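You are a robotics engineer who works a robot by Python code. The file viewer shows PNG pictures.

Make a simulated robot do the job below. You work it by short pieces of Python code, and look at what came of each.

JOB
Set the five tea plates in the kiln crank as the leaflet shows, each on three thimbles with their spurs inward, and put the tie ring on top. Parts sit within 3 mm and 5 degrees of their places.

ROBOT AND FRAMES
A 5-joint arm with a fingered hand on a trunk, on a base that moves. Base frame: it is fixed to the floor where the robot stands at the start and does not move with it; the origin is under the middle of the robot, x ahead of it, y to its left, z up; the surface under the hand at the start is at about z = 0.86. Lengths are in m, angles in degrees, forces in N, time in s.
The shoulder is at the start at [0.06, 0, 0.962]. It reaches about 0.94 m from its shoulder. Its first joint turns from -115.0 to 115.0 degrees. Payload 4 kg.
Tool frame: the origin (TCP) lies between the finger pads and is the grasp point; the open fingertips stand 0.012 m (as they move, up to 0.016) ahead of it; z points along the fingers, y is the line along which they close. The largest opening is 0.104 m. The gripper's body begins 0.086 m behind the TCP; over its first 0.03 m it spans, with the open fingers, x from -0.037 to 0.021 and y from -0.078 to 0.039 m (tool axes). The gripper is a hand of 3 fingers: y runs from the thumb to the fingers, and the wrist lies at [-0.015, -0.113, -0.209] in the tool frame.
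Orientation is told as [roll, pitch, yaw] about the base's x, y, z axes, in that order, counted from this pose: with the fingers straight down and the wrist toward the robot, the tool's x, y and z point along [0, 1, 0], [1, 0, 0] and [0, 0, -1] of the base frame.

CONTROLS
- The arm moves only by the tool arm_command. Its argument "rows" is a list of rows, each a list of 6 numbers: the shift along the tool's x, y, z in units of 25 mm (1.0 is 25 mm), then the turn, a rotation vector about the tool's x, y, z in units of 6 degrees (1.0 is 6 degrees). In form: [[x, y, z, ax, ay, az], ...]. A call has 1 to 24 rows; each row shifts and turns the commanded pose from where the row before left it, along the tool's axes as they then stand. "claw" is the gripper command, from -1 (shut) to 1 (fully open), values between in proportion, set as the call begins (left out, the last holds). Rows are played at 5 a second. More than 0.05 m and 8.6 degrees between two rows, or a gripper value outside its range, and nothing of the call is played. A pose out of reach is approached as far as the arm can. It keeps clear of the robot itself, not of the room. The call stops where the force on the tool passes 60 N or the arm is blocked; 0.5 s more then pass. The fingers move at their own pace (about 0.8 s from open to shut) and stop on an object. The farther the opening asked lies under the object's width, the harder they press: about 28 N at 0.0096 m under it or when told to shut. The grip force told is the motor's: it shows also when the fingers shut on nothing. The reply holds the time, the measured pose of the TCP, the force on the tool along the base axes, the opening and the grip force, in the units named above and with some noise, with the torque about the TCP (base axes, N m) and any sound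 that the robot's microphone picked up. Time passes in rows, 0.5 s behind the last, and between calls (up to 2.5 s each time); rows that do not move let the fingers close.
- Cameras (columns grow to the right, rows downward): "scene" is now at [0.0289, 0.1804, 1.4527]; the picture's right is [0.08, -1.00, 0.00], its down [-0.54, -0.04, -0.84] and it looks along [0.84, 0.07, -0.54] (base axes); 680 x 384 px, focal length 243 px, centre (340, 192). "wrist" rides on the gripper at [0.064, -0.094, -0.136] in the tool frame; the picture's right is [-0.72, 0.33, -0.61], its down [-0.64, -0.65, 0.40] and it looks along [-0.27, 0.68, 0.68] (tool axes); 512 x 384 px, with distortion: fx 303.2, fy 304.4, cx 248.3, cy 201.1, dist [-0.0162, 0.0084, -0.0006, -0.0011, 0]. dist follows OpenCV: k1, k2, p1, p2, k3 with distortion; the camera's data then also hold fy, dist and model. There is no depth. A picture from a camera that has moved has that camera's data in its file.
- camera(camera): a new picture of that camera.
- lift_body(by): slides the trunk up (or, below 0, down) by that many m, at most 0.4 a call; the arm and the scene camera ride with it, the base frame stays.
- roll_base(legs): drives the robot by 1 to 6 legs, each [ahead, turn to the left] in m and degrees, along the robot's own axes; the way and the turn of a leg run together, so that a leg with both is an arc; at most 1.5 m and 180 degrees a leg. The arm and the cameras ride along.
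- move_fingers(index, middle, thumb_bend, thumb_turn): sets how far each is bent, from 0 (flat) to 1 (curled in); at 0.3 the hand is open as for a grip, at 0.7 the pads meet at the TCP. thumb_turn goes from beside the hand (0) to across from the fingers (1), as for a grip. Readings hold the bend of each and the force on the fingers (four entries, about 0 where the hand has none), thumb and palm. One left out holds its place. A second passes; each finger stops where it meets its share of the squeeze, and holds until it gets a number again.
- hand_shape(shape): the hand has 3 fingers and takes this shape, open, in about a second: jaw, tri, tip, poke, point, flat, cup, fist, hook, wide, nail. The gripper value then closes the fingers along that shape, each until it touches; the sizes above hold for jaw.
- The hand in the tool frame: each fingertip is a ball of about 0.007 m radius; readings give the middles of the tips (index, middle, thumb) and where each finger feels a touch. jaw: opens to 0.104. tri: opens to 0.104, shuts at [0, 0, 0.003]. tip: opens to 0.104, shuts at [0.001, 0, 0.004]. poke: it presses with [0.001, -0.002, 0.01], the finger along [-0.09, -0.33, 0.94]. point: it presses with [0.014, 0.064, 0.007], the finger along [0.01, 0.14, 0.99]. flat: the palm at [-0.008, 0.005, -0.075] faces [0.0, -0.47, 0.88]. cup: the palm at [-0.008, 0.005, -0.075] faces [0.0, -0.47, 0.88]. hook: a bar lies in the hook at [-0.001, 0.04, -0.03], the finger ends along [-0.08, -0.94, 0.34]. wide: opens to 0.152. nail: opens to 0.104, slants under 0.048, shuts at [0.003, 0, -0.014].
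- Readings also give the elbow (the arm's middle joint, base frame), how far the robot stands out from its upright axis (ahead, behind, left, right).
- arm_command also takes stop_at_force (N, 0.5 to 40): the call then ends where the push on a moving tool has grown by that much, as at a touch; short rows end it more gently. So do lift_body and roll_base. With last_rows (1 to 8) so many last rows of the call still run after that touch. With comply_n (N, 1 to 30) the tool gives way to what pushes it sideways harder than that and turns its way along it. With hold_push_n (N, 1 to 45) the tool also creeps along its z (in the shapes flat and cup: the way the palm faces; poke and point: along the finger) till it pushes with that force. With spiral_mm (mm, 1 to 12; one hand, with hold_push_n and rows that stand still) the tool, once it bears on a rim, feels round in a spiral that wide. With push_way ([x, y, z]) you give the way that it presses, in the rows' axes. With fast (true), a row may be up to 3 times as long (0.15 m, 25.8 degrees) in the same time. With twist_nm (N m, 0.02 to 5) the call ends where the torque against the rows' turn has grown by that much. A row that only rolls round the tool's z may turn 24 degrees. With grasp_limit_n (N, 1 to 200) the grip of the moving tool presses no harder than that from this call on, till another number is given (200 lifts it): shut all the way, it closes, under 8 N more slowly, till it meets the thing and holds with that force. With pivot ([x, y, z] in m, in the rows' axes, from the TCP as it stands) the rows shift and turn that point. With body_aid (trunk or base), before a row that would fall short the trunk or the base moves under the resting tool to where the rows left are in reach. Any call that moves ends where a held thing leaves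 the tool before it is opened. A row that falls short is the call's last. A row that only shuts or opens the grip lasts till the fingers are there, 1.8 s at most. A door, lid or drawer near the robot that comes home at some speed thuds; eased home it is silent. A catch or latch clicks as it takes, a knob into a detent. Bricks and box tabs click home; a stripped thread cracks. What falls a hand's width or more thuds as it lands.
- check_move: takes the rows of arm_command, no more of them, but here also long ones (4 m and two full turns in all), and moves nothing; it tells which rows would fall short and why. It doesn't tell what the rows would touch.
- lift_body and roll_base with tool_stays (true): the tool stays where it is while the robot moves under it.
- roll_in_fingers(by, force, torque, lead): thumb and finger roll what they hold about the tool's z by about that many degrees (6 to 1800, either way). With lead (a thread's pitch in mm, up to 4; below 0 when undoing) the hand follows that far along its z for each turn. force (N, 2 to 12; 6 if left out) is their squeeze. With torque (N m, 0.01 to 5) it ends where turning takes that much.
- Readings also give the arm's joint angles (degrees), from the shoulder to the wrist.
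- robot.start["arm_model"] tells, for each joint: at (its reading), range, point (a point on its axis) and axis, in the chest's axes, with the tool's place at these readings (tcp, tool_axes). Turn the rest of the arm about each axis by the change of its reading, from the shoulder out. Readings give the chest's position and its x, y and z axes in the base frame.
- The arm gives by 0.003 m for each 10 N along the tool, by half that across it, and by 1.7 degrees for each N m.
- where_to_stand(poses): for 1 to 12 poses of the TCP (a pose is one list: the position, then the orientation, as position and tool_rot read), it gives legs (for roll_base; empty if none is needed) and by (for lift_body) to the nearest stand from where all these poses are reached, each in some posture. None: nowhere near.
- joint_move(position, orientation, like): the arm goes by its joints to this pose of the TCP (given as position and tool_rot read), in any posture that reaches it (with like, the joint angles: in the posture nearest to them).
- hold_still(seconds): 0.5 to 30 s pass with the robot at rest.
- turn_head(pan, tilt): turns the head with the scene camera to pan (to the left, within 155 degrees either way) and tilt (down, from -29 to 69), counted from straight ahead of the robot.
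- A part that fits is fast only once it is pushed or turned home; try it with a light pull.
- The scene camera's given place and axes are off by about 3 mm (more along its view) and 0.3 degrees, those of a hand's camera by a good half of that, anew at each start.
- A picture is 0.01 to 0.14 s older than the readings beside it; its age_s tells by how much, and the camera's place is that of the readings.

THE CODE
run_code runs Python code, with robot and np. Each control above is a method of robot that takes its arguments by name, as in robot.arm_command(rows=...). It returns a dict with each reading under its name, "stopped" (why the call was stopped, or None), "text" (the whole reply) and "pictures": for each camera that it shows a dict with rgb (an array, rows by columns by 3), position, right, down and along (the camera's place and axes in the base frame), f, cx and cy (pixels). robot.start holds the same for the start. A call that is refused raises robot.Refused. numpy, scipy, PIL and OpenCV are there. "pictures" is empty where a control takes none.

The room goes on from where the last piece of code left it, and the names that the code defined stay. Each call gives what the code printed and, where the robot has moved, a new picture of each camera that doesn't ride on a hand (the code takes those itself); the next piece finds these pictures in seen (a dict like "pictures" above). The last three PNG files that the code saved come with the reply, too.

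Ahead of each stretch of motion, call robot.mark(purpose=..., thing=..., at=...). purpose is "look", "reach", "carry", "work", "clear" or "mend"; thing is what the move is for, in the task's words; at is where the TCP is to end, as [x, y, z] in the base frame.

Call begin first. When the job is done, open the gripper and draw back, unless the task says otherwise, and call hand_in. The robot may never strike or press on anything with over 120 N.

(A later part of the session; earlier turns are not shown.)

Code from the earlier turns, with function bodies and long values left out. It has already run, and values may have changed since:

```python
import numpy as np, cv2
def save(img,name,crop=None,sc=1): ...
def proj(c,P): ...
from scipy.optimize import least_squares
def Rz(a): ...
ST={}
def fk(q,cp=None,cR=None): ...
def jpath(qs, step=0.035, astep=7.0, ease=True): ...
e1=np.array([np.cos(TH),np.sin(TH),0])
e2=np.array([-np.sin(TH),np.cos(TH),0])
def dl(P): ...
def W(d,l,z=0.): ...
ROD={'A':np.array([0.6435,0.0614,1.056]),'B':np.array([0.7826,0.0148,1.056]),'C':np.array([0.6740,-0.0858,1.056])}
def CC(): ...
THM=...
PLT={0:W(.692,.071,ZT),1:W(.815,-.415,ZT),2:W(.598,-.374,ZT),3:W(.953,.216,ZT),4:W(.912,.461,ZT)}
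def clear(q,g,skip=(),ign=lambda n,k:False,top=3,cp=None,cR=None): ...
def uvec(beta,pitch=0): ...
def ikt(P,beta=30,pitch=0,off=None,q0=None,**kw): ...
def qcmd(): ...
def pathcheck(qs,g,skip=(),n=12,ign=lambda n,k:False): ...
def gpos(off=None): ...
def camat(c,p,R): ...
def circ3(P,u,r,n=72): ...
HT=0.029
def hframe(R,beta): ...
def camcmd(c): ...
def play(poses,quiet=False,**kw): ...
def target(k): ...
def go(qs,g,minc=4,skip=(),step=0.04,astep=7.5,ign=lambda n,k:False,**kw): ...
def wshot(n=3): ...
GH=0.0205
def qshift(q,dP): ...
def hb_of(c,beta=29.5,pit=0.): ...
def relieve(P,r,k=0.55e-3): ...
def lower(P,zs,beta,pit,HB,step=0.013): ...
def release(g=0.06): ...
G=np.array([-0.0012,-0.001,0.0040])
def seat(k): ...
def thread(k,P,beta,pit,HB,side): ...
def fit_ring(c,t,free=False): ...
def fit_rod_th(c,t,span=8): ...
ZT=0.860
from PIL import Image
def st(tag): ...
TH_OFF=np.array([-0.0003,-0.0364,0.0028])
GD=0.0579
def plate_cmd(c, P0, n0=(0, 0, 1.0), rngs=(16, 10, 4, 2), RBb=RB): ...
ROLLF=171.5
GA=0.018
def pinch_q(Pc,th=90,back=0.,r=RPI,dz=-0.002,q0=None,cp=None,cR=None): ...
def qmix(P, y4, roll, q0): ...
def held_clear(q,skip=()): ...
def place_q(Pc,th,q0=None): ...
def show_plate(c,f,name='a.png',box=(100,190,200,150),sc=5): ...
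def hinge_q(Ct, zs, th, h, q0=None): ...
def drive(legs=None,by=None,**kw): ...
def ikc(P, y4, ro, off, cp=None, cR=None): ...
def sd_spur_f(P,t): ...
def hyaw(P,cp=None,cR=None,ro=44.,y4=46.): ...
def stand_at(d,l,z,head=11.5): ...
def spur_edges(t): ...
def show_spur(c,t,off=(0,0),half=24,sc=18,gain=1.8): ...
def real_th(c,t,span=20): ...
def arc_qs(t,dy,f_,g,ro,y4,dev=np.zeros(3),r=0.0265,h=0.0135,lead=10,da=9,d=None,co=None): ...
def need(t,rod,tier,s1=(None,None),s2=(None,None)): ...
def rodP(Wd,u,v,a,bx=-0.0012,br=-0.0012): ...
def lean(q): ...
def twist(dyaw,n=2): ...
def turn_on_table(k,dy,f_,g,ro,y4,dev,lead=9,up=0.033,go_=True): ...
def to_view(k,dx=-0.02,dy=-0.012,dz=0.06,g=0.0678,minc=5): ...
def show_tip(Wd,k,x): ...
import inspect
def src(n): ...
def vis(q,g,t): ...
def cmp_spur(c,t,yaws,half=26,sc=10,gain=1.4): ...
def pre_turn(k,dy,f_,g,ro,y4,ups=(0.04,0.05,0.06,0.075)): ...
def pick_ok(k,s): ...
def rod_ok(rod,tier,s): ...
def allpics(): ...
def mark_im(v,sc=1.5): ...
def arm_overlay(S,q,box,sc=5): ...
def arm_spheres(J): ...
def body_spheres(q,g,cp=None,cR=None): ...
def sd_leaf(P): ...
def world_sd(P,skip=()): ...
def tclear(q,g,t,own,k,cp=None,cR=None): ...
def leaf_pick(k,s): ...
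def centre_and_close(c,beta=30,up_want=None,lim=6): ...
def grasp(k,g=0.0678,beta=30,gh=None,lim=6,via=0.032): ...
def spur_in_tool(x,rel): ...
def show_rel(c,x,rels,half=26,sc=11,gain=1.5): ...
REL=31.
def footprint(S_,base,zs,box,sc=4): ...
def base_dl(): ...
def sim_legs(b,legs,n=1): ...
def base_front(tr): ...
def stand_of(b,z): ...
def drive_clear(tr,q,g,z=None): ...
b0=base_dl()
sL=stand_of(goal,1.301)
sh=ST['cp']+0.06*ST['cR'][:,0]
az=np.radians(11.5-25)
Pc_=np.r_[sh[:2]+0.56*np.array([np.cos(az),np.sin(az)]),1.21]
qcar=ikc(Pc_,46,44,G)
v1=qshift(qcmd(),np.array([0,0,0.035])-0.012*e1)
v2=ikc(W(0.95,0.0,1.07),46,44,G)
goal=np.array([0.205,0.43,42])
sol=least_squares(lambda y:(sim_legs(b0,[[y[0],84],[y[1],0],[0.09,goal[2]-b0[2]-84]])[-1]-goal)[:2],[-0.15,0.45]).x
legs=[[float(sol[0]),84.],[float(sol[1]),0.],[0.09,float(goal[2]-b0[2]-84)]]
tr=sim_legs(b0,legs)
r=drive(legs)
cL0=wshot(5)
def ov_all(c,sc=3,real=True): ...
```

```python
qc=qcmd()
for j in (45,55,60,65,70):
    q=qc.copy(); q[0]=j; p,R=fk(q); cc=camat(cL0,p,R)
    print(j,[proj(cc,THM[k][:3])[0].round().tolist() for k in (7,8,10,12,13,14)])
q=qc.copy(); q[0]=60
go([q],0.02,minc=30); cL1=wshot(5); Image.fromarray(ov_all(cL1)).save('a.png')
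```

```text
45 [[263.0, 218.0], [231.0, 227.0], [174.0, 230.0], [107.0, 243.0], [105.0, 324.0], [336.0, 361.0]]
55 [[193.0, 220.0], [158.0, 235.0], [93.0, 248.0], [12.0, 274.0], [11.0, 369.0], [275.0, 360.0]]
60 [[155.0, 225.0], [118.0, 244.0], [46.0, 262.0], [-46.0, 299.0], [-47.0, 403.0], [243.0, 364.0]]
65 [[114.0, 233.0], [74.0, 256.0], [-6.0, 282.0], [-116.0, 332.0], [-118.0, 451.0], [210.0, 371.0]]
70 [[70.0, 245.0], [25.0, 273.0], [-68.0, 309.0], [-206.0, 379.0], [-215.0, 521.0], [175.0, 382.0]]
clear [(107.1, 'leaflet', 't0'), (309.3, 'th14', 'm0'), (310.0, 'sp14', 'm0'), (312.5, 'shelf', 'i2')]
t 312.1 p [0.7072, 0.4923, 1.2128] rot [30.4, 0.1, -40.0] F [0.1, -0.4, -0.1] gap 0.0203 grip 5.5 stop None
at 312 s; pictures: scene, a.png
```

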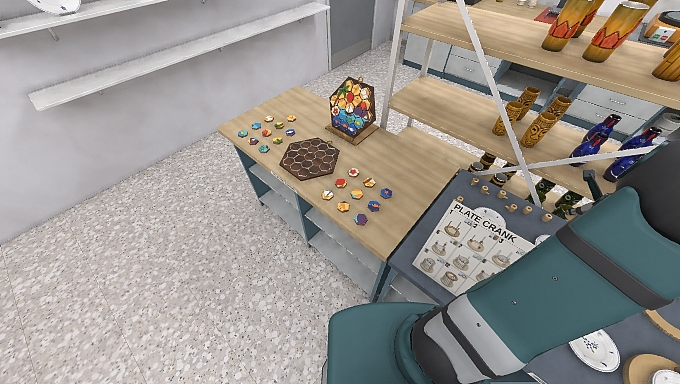

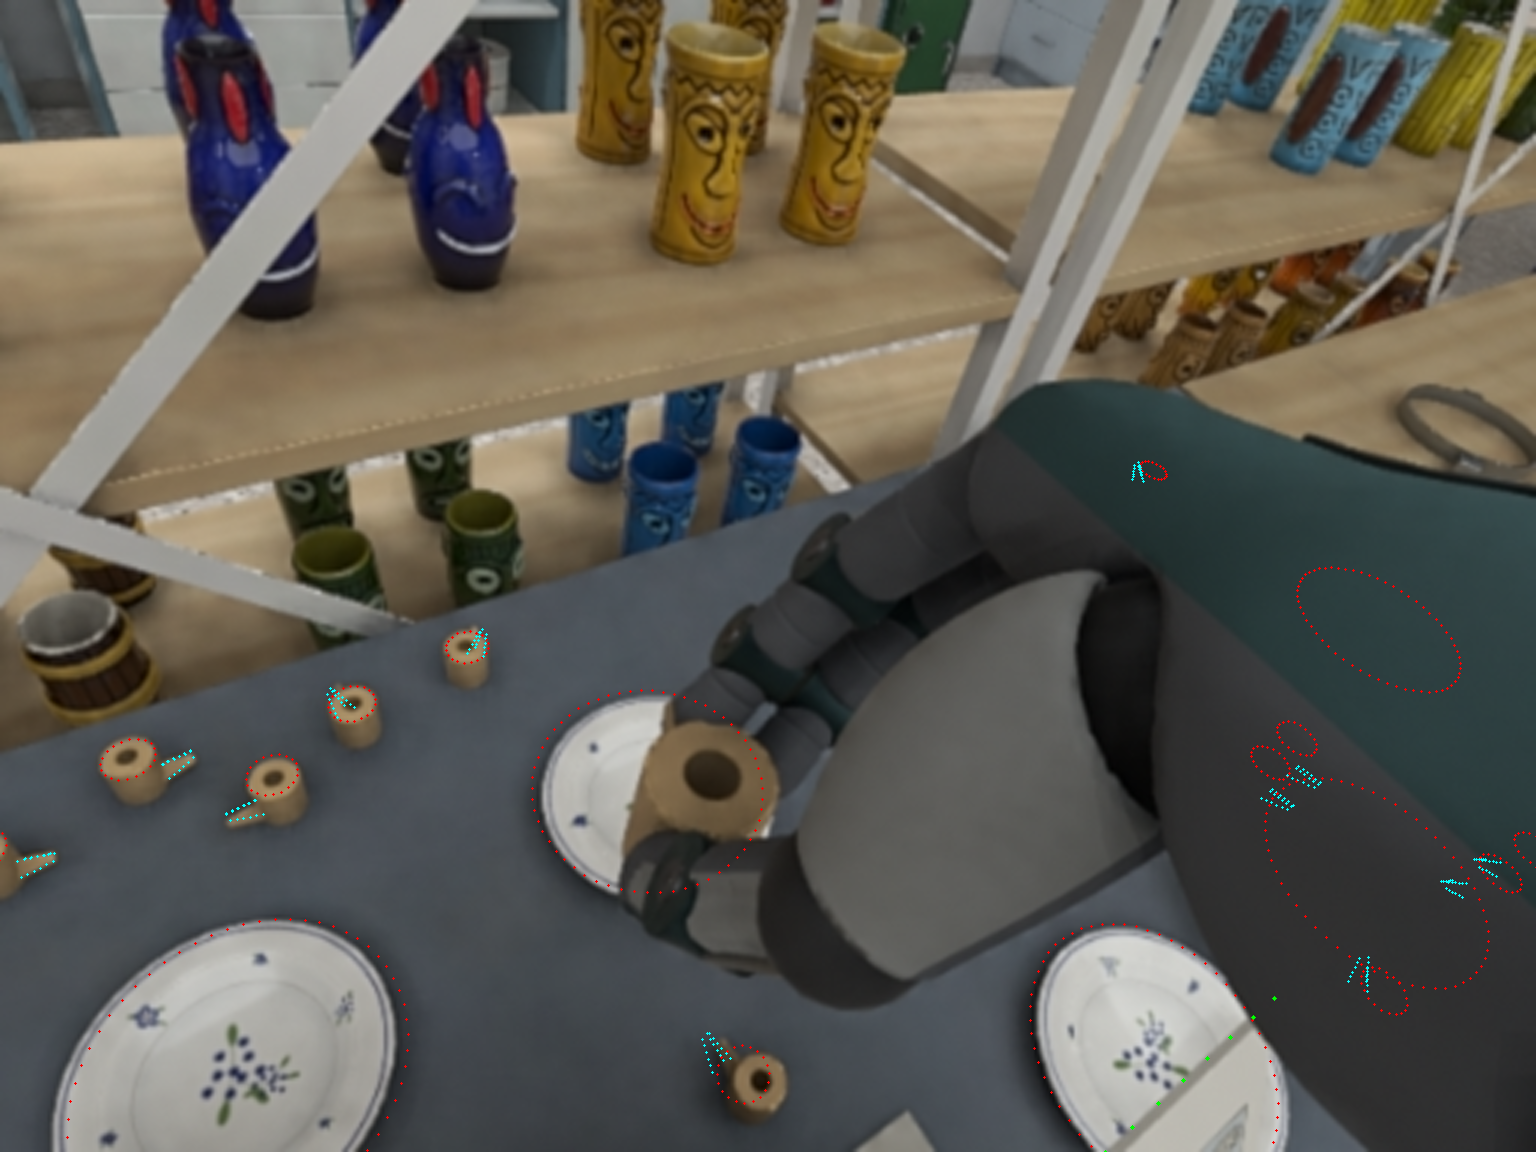

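```python
def rod_view_q(k,beta=30,dx=-0.04,dy=-0.005,dz=0.03):
    HB0=G+GH*uvec(beta); q=ikc(ROD[k]+[0,0,0.035],46,44,G); q,e=ikt(ROD[k]+[0,0,0.014],beta,0,HB0,q); a,b=hframe(fk(q)[1],beta)
    qv,e=ikt(ROD[k]+dx*a+dy*b+[0,0,dz],beta,0,HB0,q); assert e<1,e
    return qv,a,b
qv,a,b=rod_view_q('A'); print(qv)
v1=qcmd(); v1[0]=84; v1[1:4]=0.75*v1[1:4]+0.25*qv[1:4]
go([v1,qv],0.02,minc=15); Wd=wshot(); st('view'); HB,x=hb_of(Wd); show_tip(Wd,'A',x)
```

```text
[101.87736589  37.88831703 104.91868199  -9.05786815  43.81640878]
clear [(56.1, 'rodA', 'i0'), (67.8, 'leaflet', 't0'), (135.5, 'rodC', 'm1'), (170.7, 'rodB', 'i0')]
t 315.3 p [0.6031, 0.063, 1.1101] rot [30.2, 0.0, -81.7] F [0.8, 0.6, 0.1] gap 0.0192 grip 6.2 stop None
view t 315.3 p [0.6031, 0.063, 1.1101] F [0.8, 0.6, 0.1] Fm None gap 0.0192 ff [3.6, 1.5] 4.9 tips [[5.7, 13.7, 4.3], [-10.6, 13.5, 3.9], [-0.1, -20.4, 2.6]] rel [[-0.3, -3.6, -0.9], [1.6, -5.5, 1.8], [1.0, 5.4, 0.3]] None
in hand: x -0.3 y -0.4 up 8.3 [53, 40, 28] tilt [27.1  4.8]
  centre y by thumb -0.9
tip predicted [175.18 277.22] (150, 252, 16) dev [1.7 1.  0.6]
at 315 s; pictures: scene, a.png
```

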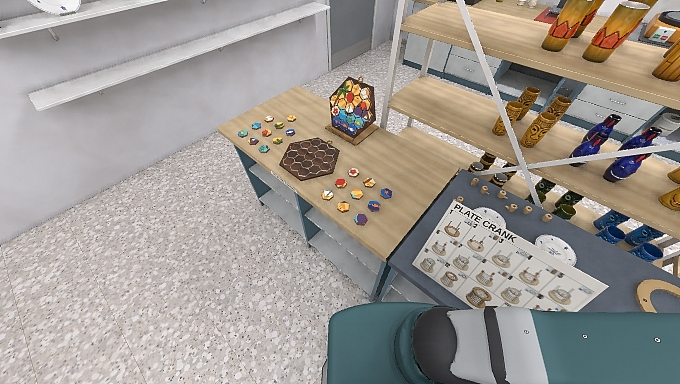

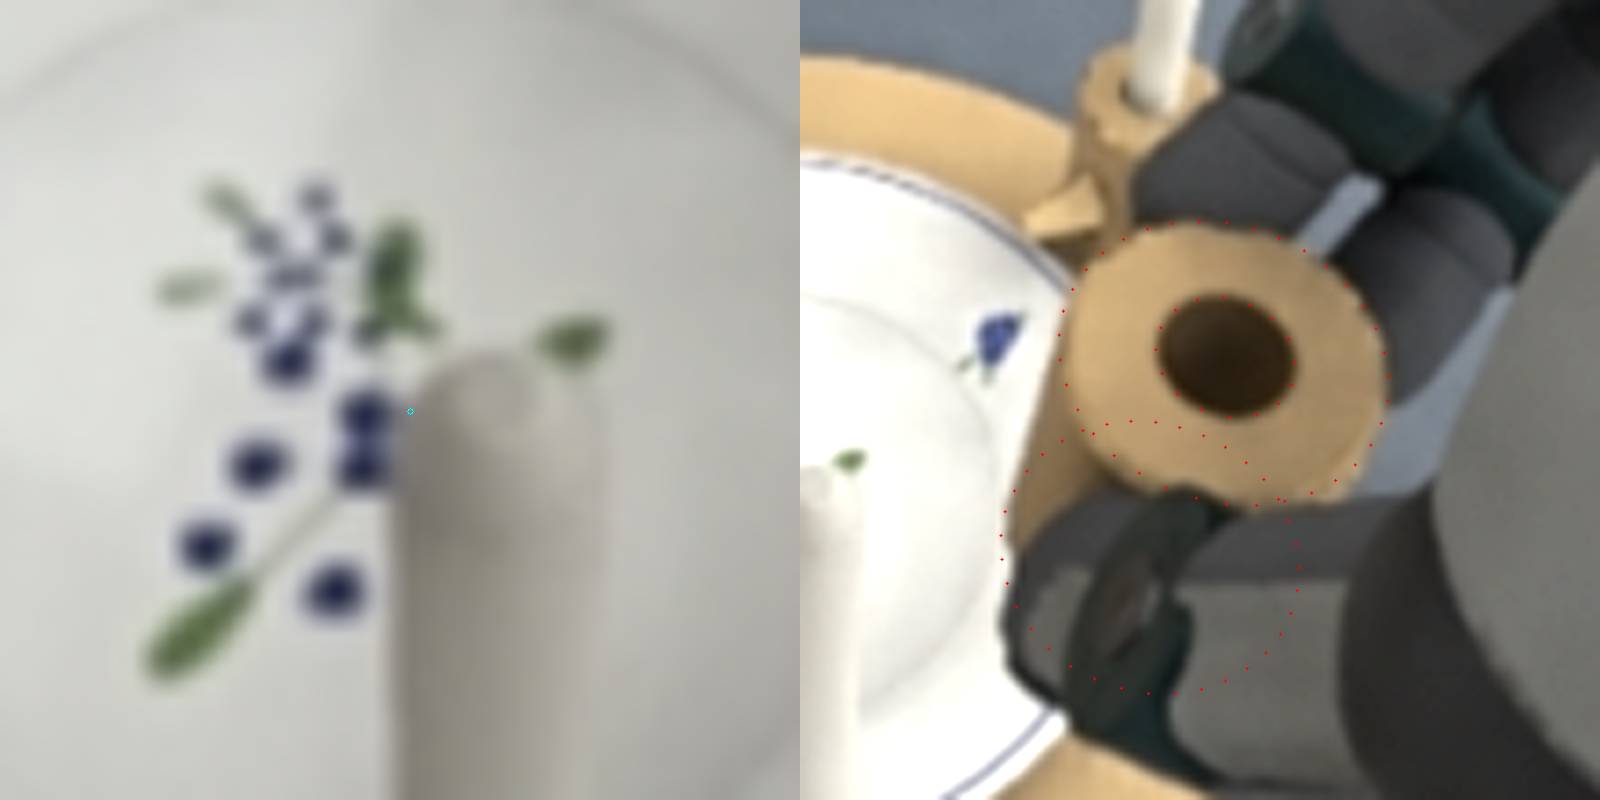

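```python
P=rodP(Wd,180.4,276.4,a,br=0); print(P,P-ROD['A'])
BETA,PIT=29.0,1.3; HB=x[:3]+HT*uvec(BETA,PIT)
r=thread('A',P,BETA,PIT,HB,-0.02*a); st('thread')
```

```text
[0.63772973 0.06119488 1.056     ] [-0.0038948  -0.00276419  0.        ]
t 318.5 p [0.6421, 0.062, 1.048] rot [29.4, -1.3, -78.0] F [-0.7, -0.1, 0.2] gap 0.0193 grip 6.2 stop None
[-0.83, 0.9, 0.29] [[0.0057, 0.0137, 0.0043], [-0.0111, 0.0126, 0.004], [-0.0001, -0.0204, 0.0026]]
thread t 318.5 p [0.6421, 0.062, 1.048] F [-0.7, -0.1, 0.2] Fm [-0.83, 0.9, 0.29] gap 0.0193 ff [3.6, 1.6] 4.9 tips [[5.7, 13.7, 4.3], [-11.1, 12.6, 4.0], [-0.1, -20.4, 2.6]] rel [[-1.3, -3.7, -1.1], [2.8, -3.4, 1.3], [0.4, 4.9, 0.4]] None
at 319 s; pictures: scene
```

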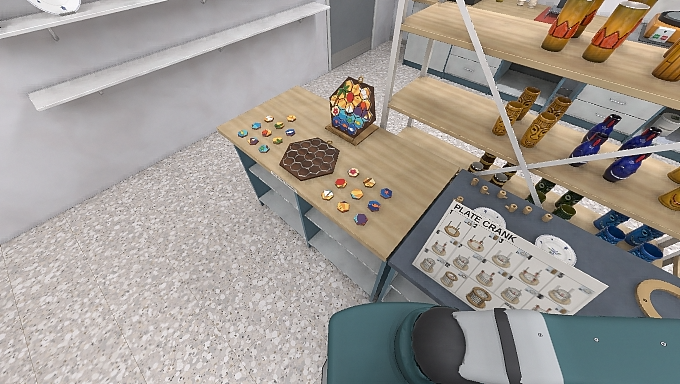

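```python
P=relieve(P,r); zs=seat('A'); print(zs)
qe,_=ikt([*P[:2],zs],BETA,PIT,HB,ST['q']); print(pathcheck([qcmd(),qe],0.022), clear(qe,0.06,top=5))
r=lower(P,zs,BETA,PIT,HB); st('low')
c=wshot(4); tt=np.r_[P[:2],zs,ST['r']['tool_rot'][2]+REL]; t,rr,n=fit_ring(c,tt); print(t,n)
Image.fromarray(np.hstack([cv2.resize(c['rgb'],None,fx=1.5,fy=1.5,interpolation=cv2.INTER_CUBIC),cmp_spur(c,t,[-52,-48,-44],half=32,sc=9)[:576]])).save('a.png')
```

```text
0.9125
[(1.7, 'rodA', 't0'), (12.7, 'th1', 'm0'), (18.8, 'pl2', 'm0'), (31.2, 'sp1', 'm0')] [(18.1, 'pl2', 'm0'), (22.1, 'rodA', 'palm'), (22.9, 'th1', 't0'), (35.6, 'sp1', 'i0'), (38.6, 'base', 'm0')]
t 320.7 p [0.6418, 0.0636, 0.9425] rot [29.4, -1.3, -78.0] F [-0.3, 0.2, -0.4] gap 0.0195 grip 6.1 stop None
t 322.2 p [0.6406, 0.0624, 0.9367] rot [29.4, -1.3, -78.0] F [0.1, -0.3, 1.8] gap 0.0195 grip 6.1 stop stopped in row 5: the force on the tool changed by as much as was asked; the commanded pose now lies on the row's line, as far along as the tool got
bottom at [0.6372 0.0618 0.9118] [0.6411 0.064  0.9119]
low t 322.2 p [0.6406, 0.0624, 0.9367] F [0.1, -0.3, 1.8] Fm None gap 0.0195 ff [3.9, 1.7] 5.4 tips [[5.7, 13.7, 4.3], [-11.6, 13.4, 3.7], [1.2, -20.7, 3.2]] rel [[-0.1, -3.0, -1.4], [2.3, -4.3, 0.6], [-1.3, 5.3, -0.6]] stopped in row 5: the force on the tool changed by as much as was asked; the commanded pose now lies on the row's line, as far along as the tool got
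[  0.639148     0.06102095   0.9125     -47.        ] 11
at 322 s; pictures: scene
```

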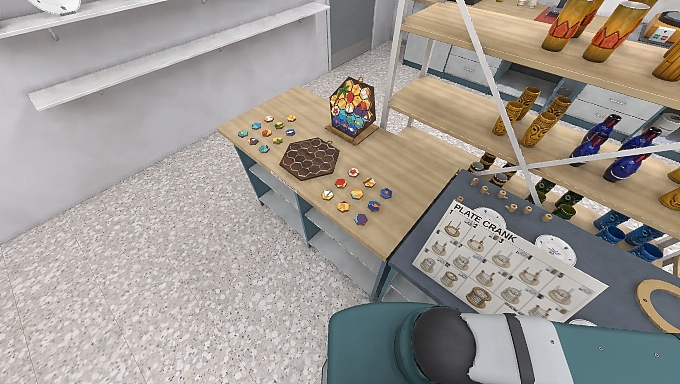

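```python
t[:2]=P[:2]
Image.fromarray(cmp_spur(c,t,[-52,-48,-44],half=32,sc=9)).save('a.png'); save(c['rgb'],'w.png',sc=2)
```

```text
at 322 s; pictures: a.png, w.png
```

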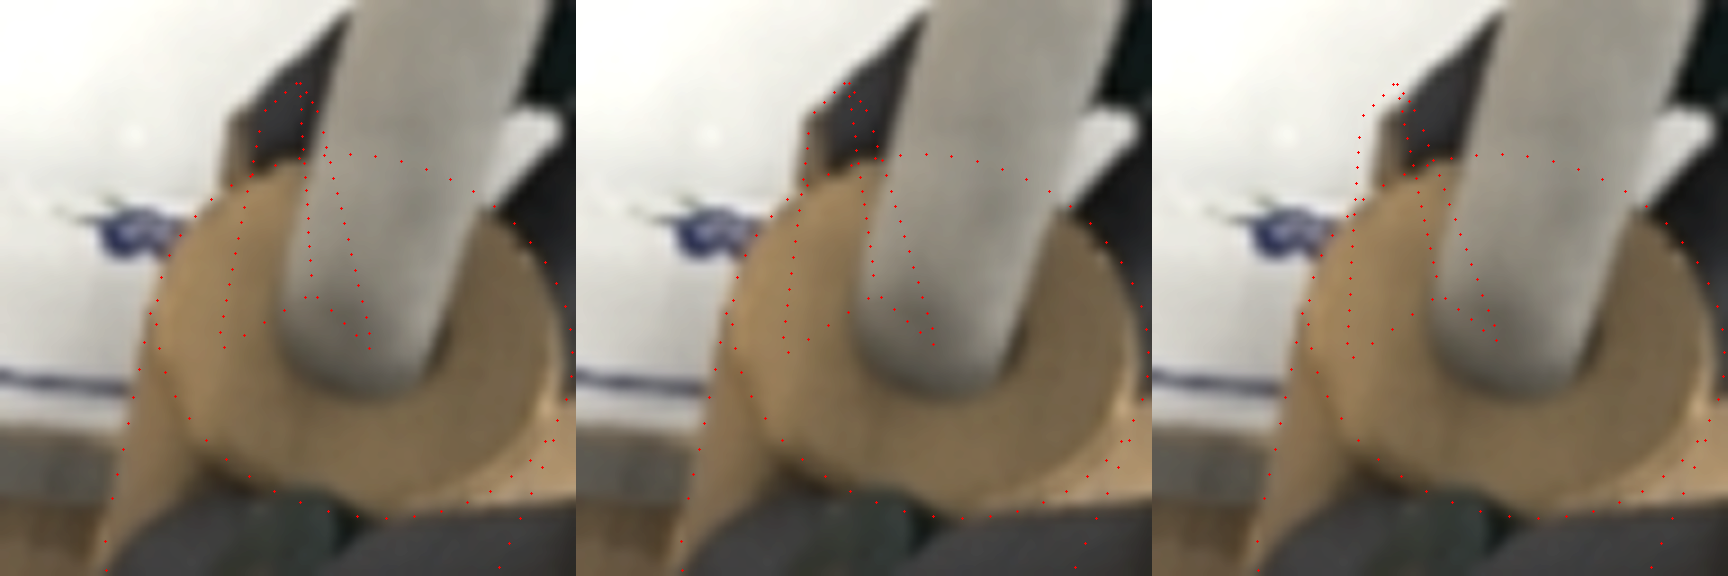

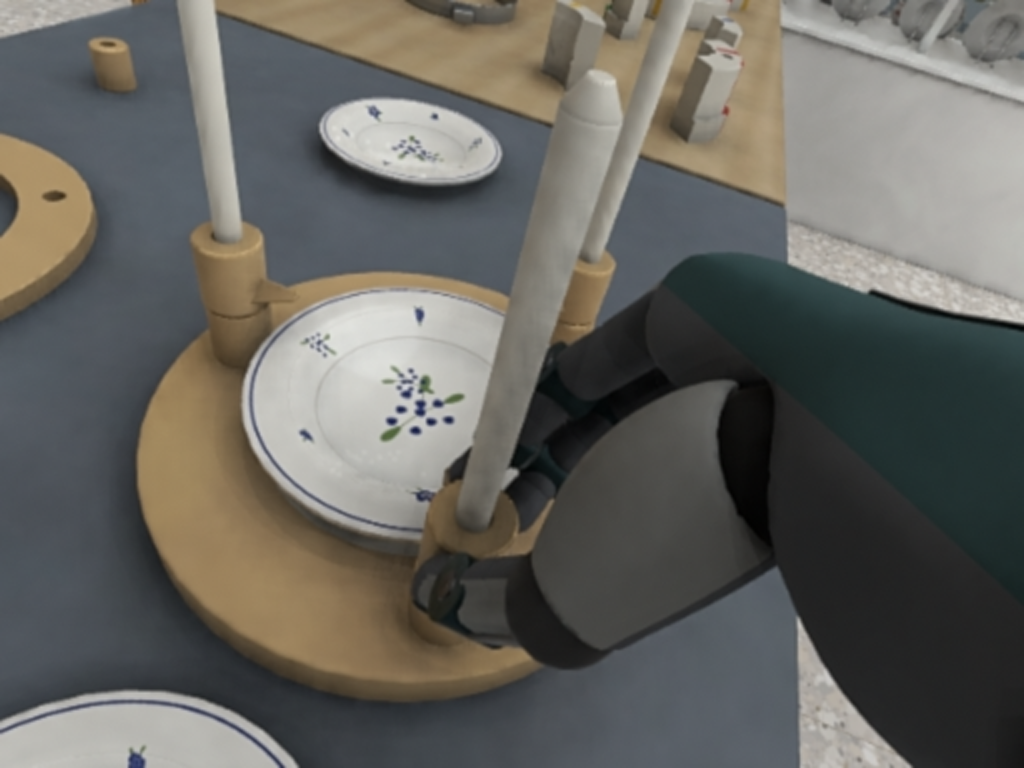

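```python
THM[3]=np.r_[ROD['A'][:2],0.9125,-47.5]
robot.mark(purpose='clear',thing='thimble',at=list(map(float,gpos()+[0,0,0.15])))
release(0.0579)
P0=gpos(); q1=ikt(P0+[0,0,0.015]-0.006*a,BETA,PIT,G,ST['q'])[0]; q2=ikt(P0+[0,0,0.06]-0.03*a,BETA,PIT,G,q1)[0]
print(vis(q2,0.058,THM[3]),vis(q2,0.058,THM[2]),vis(q2,0.058,THM[0]))
r=go([q1,q2],0.058,minc=3,step=0.025); c=wshot(4)
t,n=fit_rod_th(c,np.r_[P[:2],0.9125,-47.5],12); print(t,n,target('A'))
Image.fromarray(cmp_spur(c,t,[-52,-48,-44],half=32,sc=9)).save('a.png'); save(c['rgb'],'w.png',sc=2)
```

```text
t 323.8 p [0.6408, 0.0623, 0.9363] rot [29.4, -1.3, -78.0] F [0.5, 0.8, 0.5] gap 0.0571 grip 0.1 stop None
(np.float64(1.0), array([174., 275.])) (np.float64(1.0), array([107., 188.])) (np.float64(1.0), array([224., 186.]))
clear [(13.0, 'th3', 't0'), (13.5, 'sp3', 'i0'), (17.4, 'pl2', 'm0'), (21.8, 'th1', 't0')]
t 325.1 p [0.6104, 0.0551, 0.9975] rot [29.4, -1.6, -80.1] F [-1.3, -0.7, -0.1] gap 0.0571 grip 0.1 stop None
[  0.64000492   0.06302695   0.9125     -58.5       ] 27 -48.28170619940828
at 325 s; pictures: scene, a.png, w.png
```

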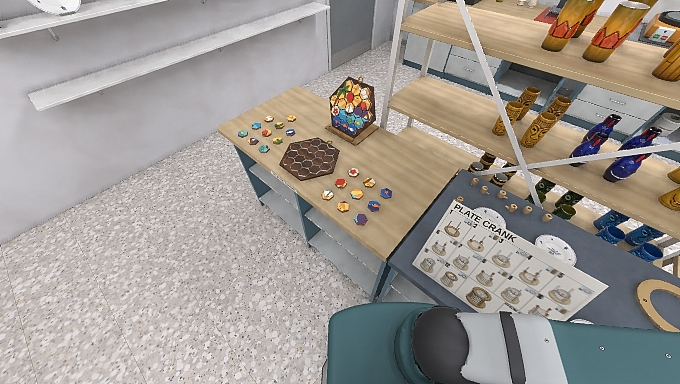

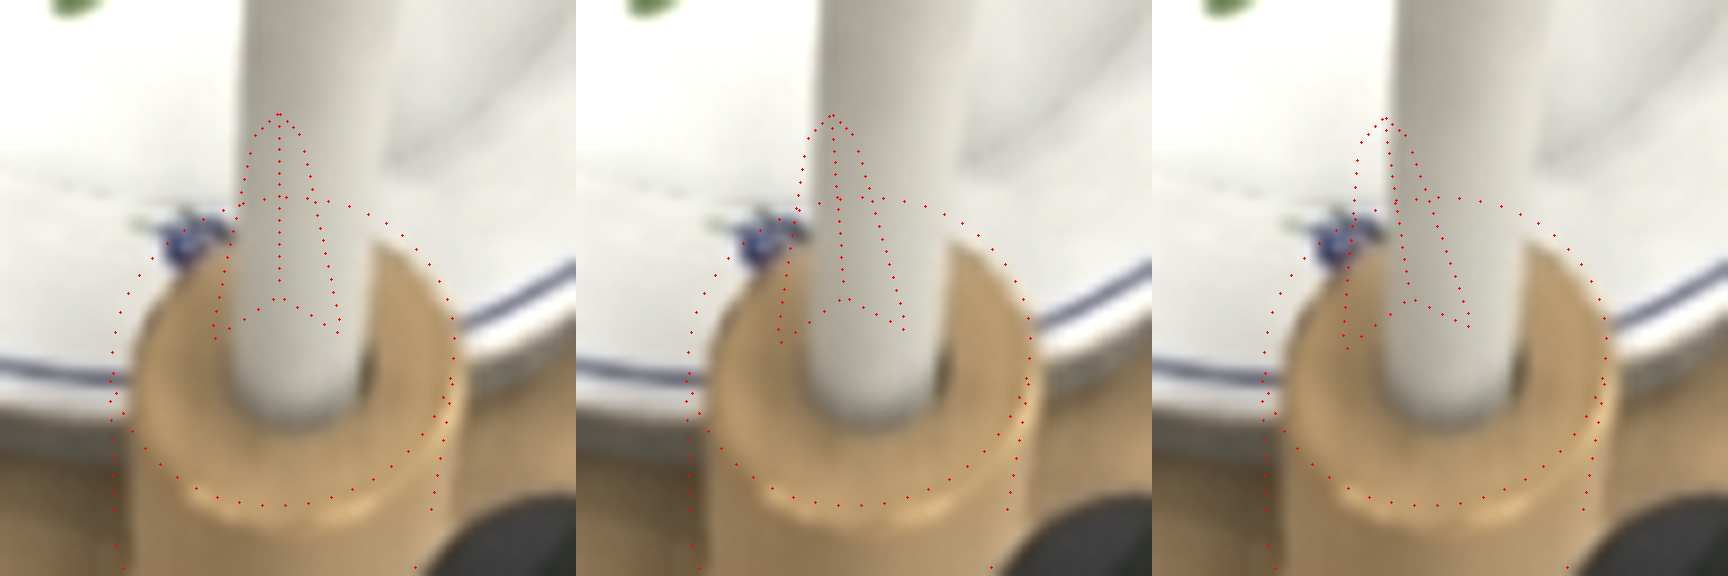

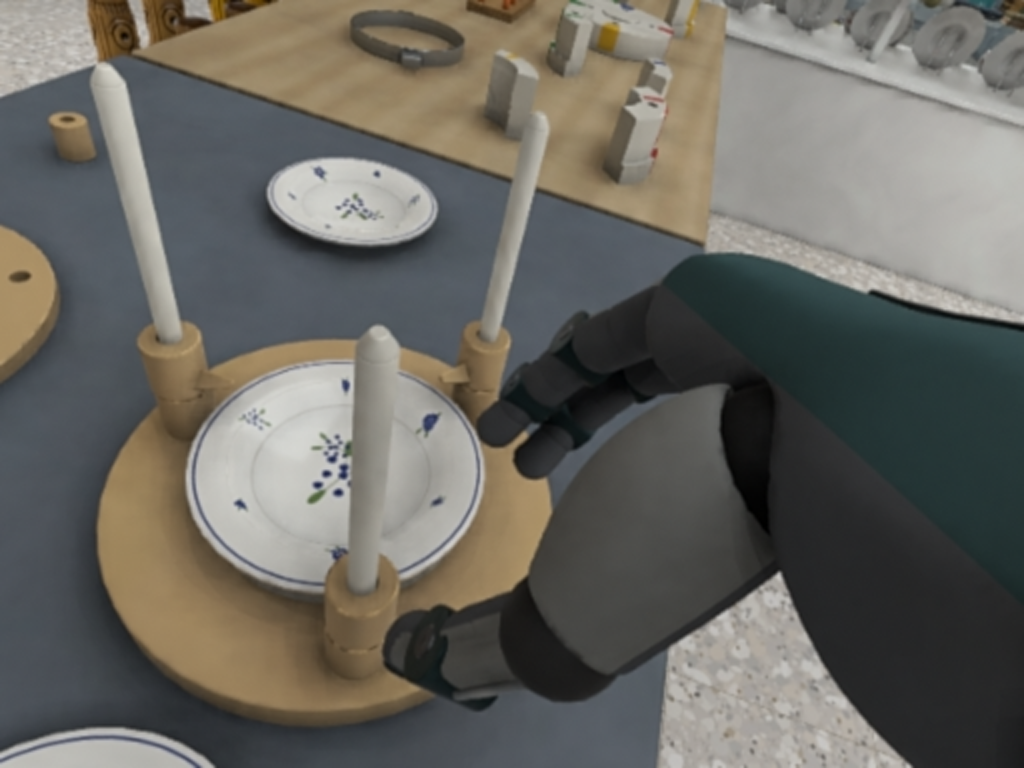

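```python
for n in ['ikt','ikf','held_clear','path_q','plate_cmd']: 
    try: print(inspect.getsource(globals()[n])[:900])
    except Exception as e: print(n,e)
b0=base_dl(); goal=np.array([0.05,-0.02])
sol=least_squares(lambda y:sim_legs(b0,[[-0.09,y[0]],[y[1],0]])[-1][:2]-goal,[35,-0.4]).x
legs=[[-0.09,float(sol[0])],[float(sol[1]),0.]]; tr=sim_legs(b0,legs); print(np.round(legs,3),tr[-1],base_front(tr))
sP=stand_of(tr[-1],ST['cp'][2])
for nm in ['PH_','NH_','RPI']: print(nm,globals().get(nm))
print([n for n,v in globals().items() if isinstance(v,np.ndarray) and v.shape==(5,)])
```

```text
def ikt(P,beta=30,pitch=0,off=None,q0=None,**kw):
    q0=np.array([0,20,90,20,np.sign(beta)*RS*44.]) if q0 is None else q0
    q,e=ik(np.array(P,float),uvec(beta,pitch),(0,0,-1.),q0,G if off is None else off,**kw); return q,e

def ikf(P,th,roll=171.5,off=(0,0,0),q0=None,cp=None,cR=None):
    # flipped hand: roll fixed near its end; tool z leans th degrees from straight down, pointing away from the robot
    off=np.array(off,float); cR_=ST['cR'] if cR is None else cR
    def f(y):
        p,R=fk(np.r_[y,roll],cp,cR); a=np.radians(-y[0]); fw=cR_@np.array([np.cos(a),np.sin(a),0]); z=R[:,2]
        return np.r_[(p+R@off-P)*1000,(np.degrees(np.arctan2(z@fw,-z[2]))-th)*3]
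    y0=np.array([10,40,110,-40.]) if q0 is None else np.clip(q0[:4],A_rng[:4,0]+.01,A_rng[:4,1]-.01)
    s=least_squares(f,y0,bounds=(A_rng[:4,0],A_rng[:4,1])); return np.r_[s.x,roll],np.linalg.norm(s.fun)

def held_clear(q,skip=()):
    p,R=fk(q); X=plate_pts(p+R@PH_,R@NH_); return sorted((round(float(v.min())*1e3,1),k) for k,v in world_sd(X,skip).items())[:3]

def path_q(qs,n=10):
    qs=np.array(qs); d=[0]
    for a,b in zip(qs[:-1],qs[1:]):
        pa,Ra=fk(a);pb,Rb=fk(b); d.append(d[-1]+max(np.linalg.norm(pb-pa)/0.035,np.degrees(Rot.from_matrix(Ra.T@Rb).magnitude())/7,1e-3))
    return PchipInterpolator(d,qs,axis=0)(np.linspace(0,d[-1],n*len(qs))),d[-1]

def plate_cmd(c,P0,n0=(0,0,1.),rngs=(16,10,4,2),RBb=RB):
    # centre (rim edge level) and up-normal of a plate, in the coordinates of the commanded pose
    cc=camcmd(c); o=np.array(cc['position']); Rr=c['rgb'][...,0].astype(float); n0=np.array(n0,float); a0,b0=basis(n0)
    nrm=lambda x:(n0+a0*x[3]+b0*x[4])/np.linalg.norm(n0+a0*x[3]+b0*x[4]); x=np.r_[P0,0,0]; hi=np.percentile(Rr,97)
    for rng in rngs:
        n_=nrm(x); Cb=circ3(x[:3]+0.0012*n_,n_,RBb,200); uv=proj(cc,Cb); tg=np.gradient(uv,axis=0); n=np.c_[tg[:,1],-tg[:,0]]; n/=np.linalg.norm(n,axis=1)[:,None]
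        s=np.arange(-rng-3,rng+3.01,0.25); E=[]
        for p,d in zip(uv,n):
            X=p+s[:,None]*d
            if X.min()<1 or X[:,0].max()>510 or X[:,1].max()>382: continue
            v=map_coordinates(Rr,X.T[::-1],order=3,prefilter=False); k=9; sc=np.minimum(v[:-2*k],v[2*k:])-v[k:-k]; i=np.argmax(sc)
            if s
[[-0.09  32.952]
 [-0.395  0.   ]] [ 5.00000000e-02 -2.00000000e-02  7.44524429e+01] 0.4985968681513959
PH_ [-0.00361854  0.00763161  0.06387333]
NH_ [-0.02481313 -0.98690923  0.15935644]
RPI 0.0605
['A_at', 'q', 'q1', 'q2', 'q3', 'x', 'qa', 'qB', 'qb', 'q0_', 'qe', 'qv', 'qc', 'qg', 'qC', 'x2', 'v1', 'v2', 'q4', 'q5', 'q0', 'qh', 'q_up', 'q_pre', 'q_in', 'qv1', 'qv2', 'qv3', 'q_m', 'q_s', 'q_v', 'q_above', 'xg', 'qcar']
at 325 s; pictures: none, as the robot has not moved
```

```python
import contextlib
@contextlib.contextmanager
def at_stand(s,q=None):
    keep={k:ST[k] for k in ('cp','cR','q','cmd')}; ST['cp'],ST['cR']=s
    if q is not None: ST['q']=q; ST['cmd']=fk(q)
    try: yield
    finally: ST.update(keep)
ZD=ZT+0.0198
def thumb_q(P,y4=52.,ro=0.): return ikc(np.array(P,float),y4,ro,TH_OFF)
def drag_pts(C0,way,r0=0.030,step=0.013):
    # thumb positions that pull the plate's centre from C0 along the polyline way
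    pts=[np.array(C0[:2])]+[np.array(w[:2]) for w in way]; dirs=[(b_-a_)/np.linalg.norm(b_-a_) for a_,b_ in zip(pts[:-1],pts[1:])]
    T=[pts[0]+r0*dirs[0]]+[p_+0.043*d_ for p_,d_ in zip(pts[1:],dirs)]; out=[T[0]]
    for a_,b_ in zip(T[:-1],T[1:]):
        n=int(np.ceil(np.linalg.norm(b_-a_)/step)); out+=list(np.linspace(a_,b_,n+1)[1:])
    return [np.r_[p_,ZD] for p_ in out]
def flip_path(q_up,Pc):
    q_pre=pinch_q(Pc,90,back=0.035,q0=np.r_[q_up[:4],ROLLF]); Pp=fk(q_pre)[0]; Pu=fk(q_up)[0]
    vs=[qmix(Pu*(1-s)+Pp*s+[0,0,h],52,ro,q_up) for s,h,ro in ((0.45,0.025,45),(0.85,0.035,110),(1.0,0.012,160))]
    return vs+[q_pre]
with at_stand(sP):
    Pe=W(0.535,0.06,ZT); D=drag_pts(PLT[0],[Pe]); Q=[thumb_q(p_) for p_ in D]; print(Q[0].round(),Q[-1].round(),[clear(q,GD,skip=('pl0',),ign=lambda n,k:k=='table')[0] for q in (Q[0],Q[-1])])
    qab=thumb_q(D[0]+[0,0,0.05]); print('view',[proj(camat(c,*fk(q)),PLT[0]).round() for q in (qab,)])
    keepP=PLT[0]; PLT[0]=Pe
    q_up=thumb_q(D[-1]+[0,0,0.025]); F=flip_path(q_up,Pe+[0,0,0.0176]); print(np.round(F)); print(pathcheck([q_up]+F,0.04))
    q_in=pinch_q(Pe+[0,0,0.0176],90,q0=F[-1]); print(q_in.round(),clear(q_in,GA,skip=('pl0',)))
    PLT.pop(0)
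    for Pc_,th in ((Pe+[0,0,0.05],97),(W(0.58,0.03,1.0),97),(W(0.62,-0.04,1.10),97),(np.r_[CC()[:2],1.10],97),(np.r_[CC()[:2],1.0],94),(np.r_[CC()[:2],0.965],90)):
        q=place_q(Pc_,th,q_in); print(q.round(),held_clear(q),clear(q,0.005))
    for th,h in ((87,.030),(82,.02),(78,.01),(75,.002),(65,0.002),(53,.0015)):
        q,phi,dz=hinge_q(CC(),0.9025+0.029,th,h,q); print(th,h,q.round(),round(phi,1),round(dz*1e3,1),clear(q,0.005))
    PLT[0]=keepP
```

```text
[ 74.  68.  96. -36.   0.] [ 73.  63. 126. -62.   0.] [(66.1, 'leaflet', 'cam'), (103.5, 'sp3', 'm1')]
view [array([[160., 321.]])]
[[ 77.  62. 136. -70.  45.]
 [ 77.  73. 138. -84. 110.]
 [ 73.  82. 134. -88. 160.]
 [ 72.  85. 132. -90. 172.]]
[(12.1, 'pl0', 'm0'), (39.9, 'table', 't0'), (107.2, 'sp3', 'm1'), (107.6, 'leaflet', 'i1')]
[ 71.  82. 128. -84. 172.] [(16.1, 'table', 'i0'), (135.7, 'leaflet', 'm0'), (155.4, 'base', 'i0')]
[ 72.  82. 131. -93. 172.] [(25.4, 'table'), (56.1, 'leaflet'), (67.0, 'sp3')] [(34.0, 'table', 'm1'), (140.8, 'leaflet', 'm0'), (155.6, 'base', 'i0')]
[ 75.  62. 139. -81. 172.] [(41.2, 'rodA'), (71.0, 'th3'), (71.7, 'sp3')] [(85.9, 'table', 'm2'), (129.3, 'sp3', 'i0'), (134.2, 'rodA', 'i0')]
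[ 82.  39. 142. -62. 172.] [(28.6, 'rodA'), (116.7, 'rodB'), (117.3, 'rodC')] [(79.4, 'rodA', 'i0'), (144.2, 'th3', 'm1'), (145.5, 'sp3', 'm2')]
[ 91.  42. 127. -50. 172.] [(36.5, 'rodA'), (37.6, 'rodB'), (47.7, 'rodC')] [(51.0, 'rodA', 'm1'), (72.7, 'rodC', 'i1'), (117.5, 'th3', 'm2')]
[ 91.  58. 119. -54. 172.] [(11.0, 'rodA'), (11.3, 'rodB'), (12.4, 'rodC')] [(46.2, 'rodA', 'm0'), (46.2, 'sp3', 'm2'), (49.1, 'th3', 'm1')]
[ 91.  60. 116. -50. 172.] [(8.8, 'th2'), (10.9, 'rodA'), (11.9, 'rodB')] [(27.7, 'pl2', 'm2'), (37.5, 'base', 'm2'), (40.2, 'th3', 'm1')]
87 0.03 [ 91.  61. 115. -46. 172.] 0 -11.0 [(19.5, 'pl2', 'm1'), (28.7, 'base', 'm2'), (38.1, 'th3', 'm0')]
82 0.02 [ 91.  60. 114. -39. 172.] -7.6 -8.2 [(15.0, 'pl2', 'm1'), (22.8, 'base', 'm2'), (38.0, 'th3', 'm0')]
78 0.01 [ 91.  60. 112. -33. 172.] -16.4 -3.2 [(9.1, 'pl2', 'm1'), (16.0, 'base', 'm2'), (37.0, 'sp3', 'm0')]
75 0.002 [ 91.  60. 111. -29. 172.] -23.1 0.7 [(4.0, 'pl2', 'm1'), (10.6, 'base', 'm2'), (34.1, 'table', 'm2')]
65 0.002 [ 91.  57. 107. -13. 172.] -33.1 0.8 [(8.1, 'pl2', 'm0'), (18.7, 'base', 'm2'), (38.7, 'sp3', 'm0')]
53 0.0015 [ 91.  56. 100.   8. 172.] -45.4 1.3 [(11.7, 'pl2', 'm0'), (27.2, 'base', 'm1'), (40.1, 'sp3', 'm0')]
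at 325 s; pictures: none, as the robot has not moved
```

```python
with at_stand(sP): qcar=thumb_q(D[0]+[0,0,0.29]); 
qcar[0]=88; print(qcar.round(),drive_clear(tr,qcar,GD))
v1=ikc(gpos()+[0,0,0.085]-0.01*a,46,42,G); print(pathcheck([qcmd(),v1,qcar],GD))
assert drive_clear(tr,qcar,GD)[0]>30
robot.mark(purpose='reach',thing='tea plate',at=list(map(float,D[0])))
go([v1,qcar],GD,minc=12); r=drive(legs); print(base_dl())
c=wshot(4); Image.fromarray(ov_all(c,2)).save('a.png')
```

```text
[ 88.  28. 108.  -8.   0.] (44.9, 'leaflet', 't0')
[(35.5, 'rodA', 't0'), (54.7, 'th3', 't0'), (56.7, 'sp3', 't0'), (80.5, 'th1', 't0')]
clear [(35.5, 'rodA', 't0'), (54.7, 'th3', 't0'), (56.7, 'sp3', 't0'), (80.5, 'th1', 't0')]
t 327.7 p [0.6772, 0.1745, 1.1823] rot [0.2, -15.0, -34.3] F [0.6, -0.3, 0.7] gap 0.0571 grip 0.0 stop None
base [0.0529, -0.007, 85.7] shoulder [0.066 0.042 1.301] dev [3.1 3.5 0.7] None
[ 5.00e-02 -1.80e-02  7.39e+01]
at 332 s; pictures: scene, a.png
```

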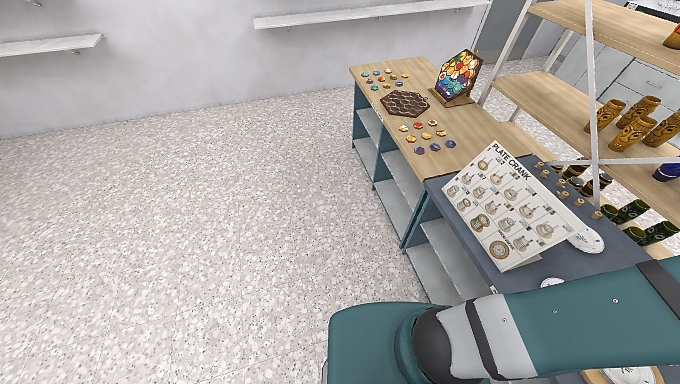

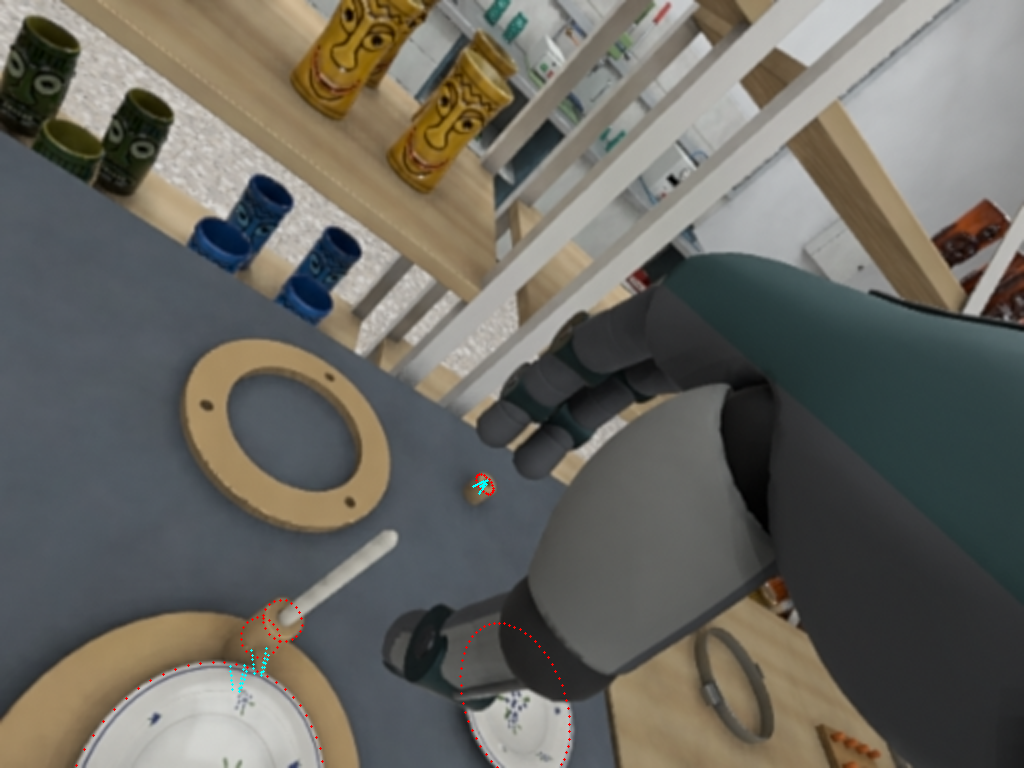

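```python
Pe=W(0.535,0.06,ZT); D=drag_pts(PLT[0],[Pe]); qab=thumb_q(D[0]+[0,0,0.04]); v1=thumb_q(D[0]+[0,0,0.17]-0.03*e2)
go([v1,qab],GD,minc=10); c=wshot(); f=plate_cmd(c,PLT[0]+[0,0,0.0176]); print(f,c['dev'],dl(f[0])); show_plate(c,f,box=(30,200,300,184),sc=4)
```

```text
clear [(34.7, 'pl0', 't0'), (52.7, 'table', 't0'), (69.3, 'rodA', 'roll'), (80.3, 'leaflet', 'cam')]
t 334.2 p [0.6721, 0.2041, 0.9305] rot [0.7, -14.9, 11.5] F [-0.6, 0.7, 0.2] gap 0.0571 grip 0.1 stop None
(array([0.65815121, 0.18804698, 0.87829693]), array([-0.00389638,  0.00464799,  0.99998161]), 84, 0.001) [ 4.64086472  4.67291321 -0.45692163] [0.683 0.049 0.878]
at 334 s; pictures: scene, a.png
```

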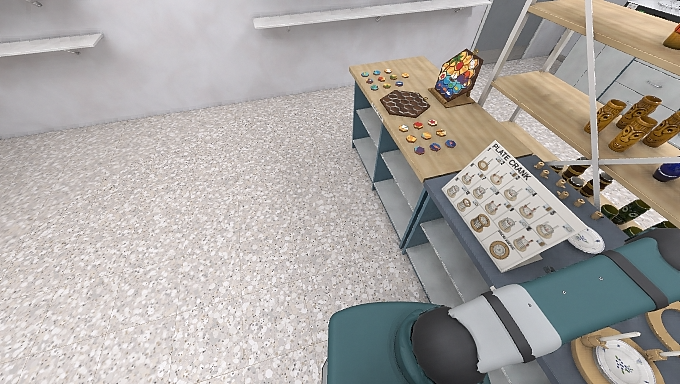

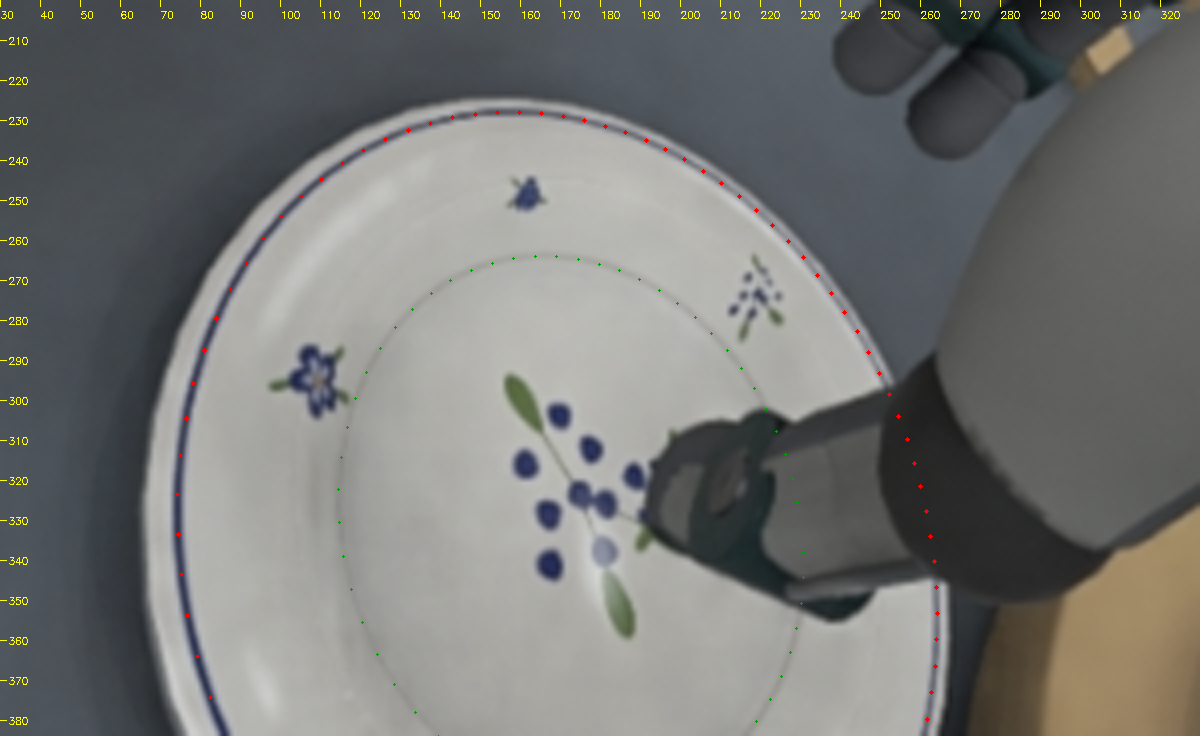

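```python
def reanchor(dxy):
    ST['cmd']=(ST['cmd'][0]+np.r_[dxy[:2],0],ST['cmd'][1])
dv=np.r_[c['dev'][:2]*1e-3,0]; reanchor(dv); PLT[0]=np.r_[(f[0]+dv)[:2],ZT]; dzc=f[0][2]-0.0176-ZT; print(dl(PLT[0]),dzc)
ZD=ZT+0.0198+0.6*dzc
D=drag_pts(PLT[0],[Pe]); Q=[thumb_q(p_) for p_ in D]
robot.mark(purpose='work',thing='tea plate',at=list(map(float,fk(Q[-1])[0])))
r=play(jpath([qcmd(),thumb_q(D[0]+[0,0,0.012]),Q[0]],step=0.015)+[fk(q) for q in Q[1:]+Q[-1:]]); st('dragged')
c=wshot(); f=plate_cmd(c,Pe+[0,0,0.0176]); print(f,c['dev'],dl(f[0])); save(c['rgb'],'w.png',sc=2)
```

```text
[0.688 0.053 0.86 ] 0.0006969344312254266
t 338.2 p [0.5014, 0.169, 0.8931] rot [0.4, -15.1, 12.3] F [0.1, -0.6, -0.2] gap 0.0571 grip 0.2 stop None
dragged t 338.2 p [0.5014, 0.169, 0.8931] F [0.1, -0.6, -0.2] Fm None gap 0.0571 ff [0.0, 0.0] 0.5 tips [[5.4, 36.6, 4.2], [-11.0, 36.0, 3.3], [-0.3, -37.0, 2.9]] rel [None, None, [-1.3, -6.2, 4.2]] None
(array([0.5112229 , 0.17053725, 0.87615179]), array([-0.00252904,  0.00263276,  0.99999334]), 94, 0.0) [-1.77586196  0.97309465  0.11958652] [0.535 0.062 0.876]
at 338 s; pictures: scene, w.png
```

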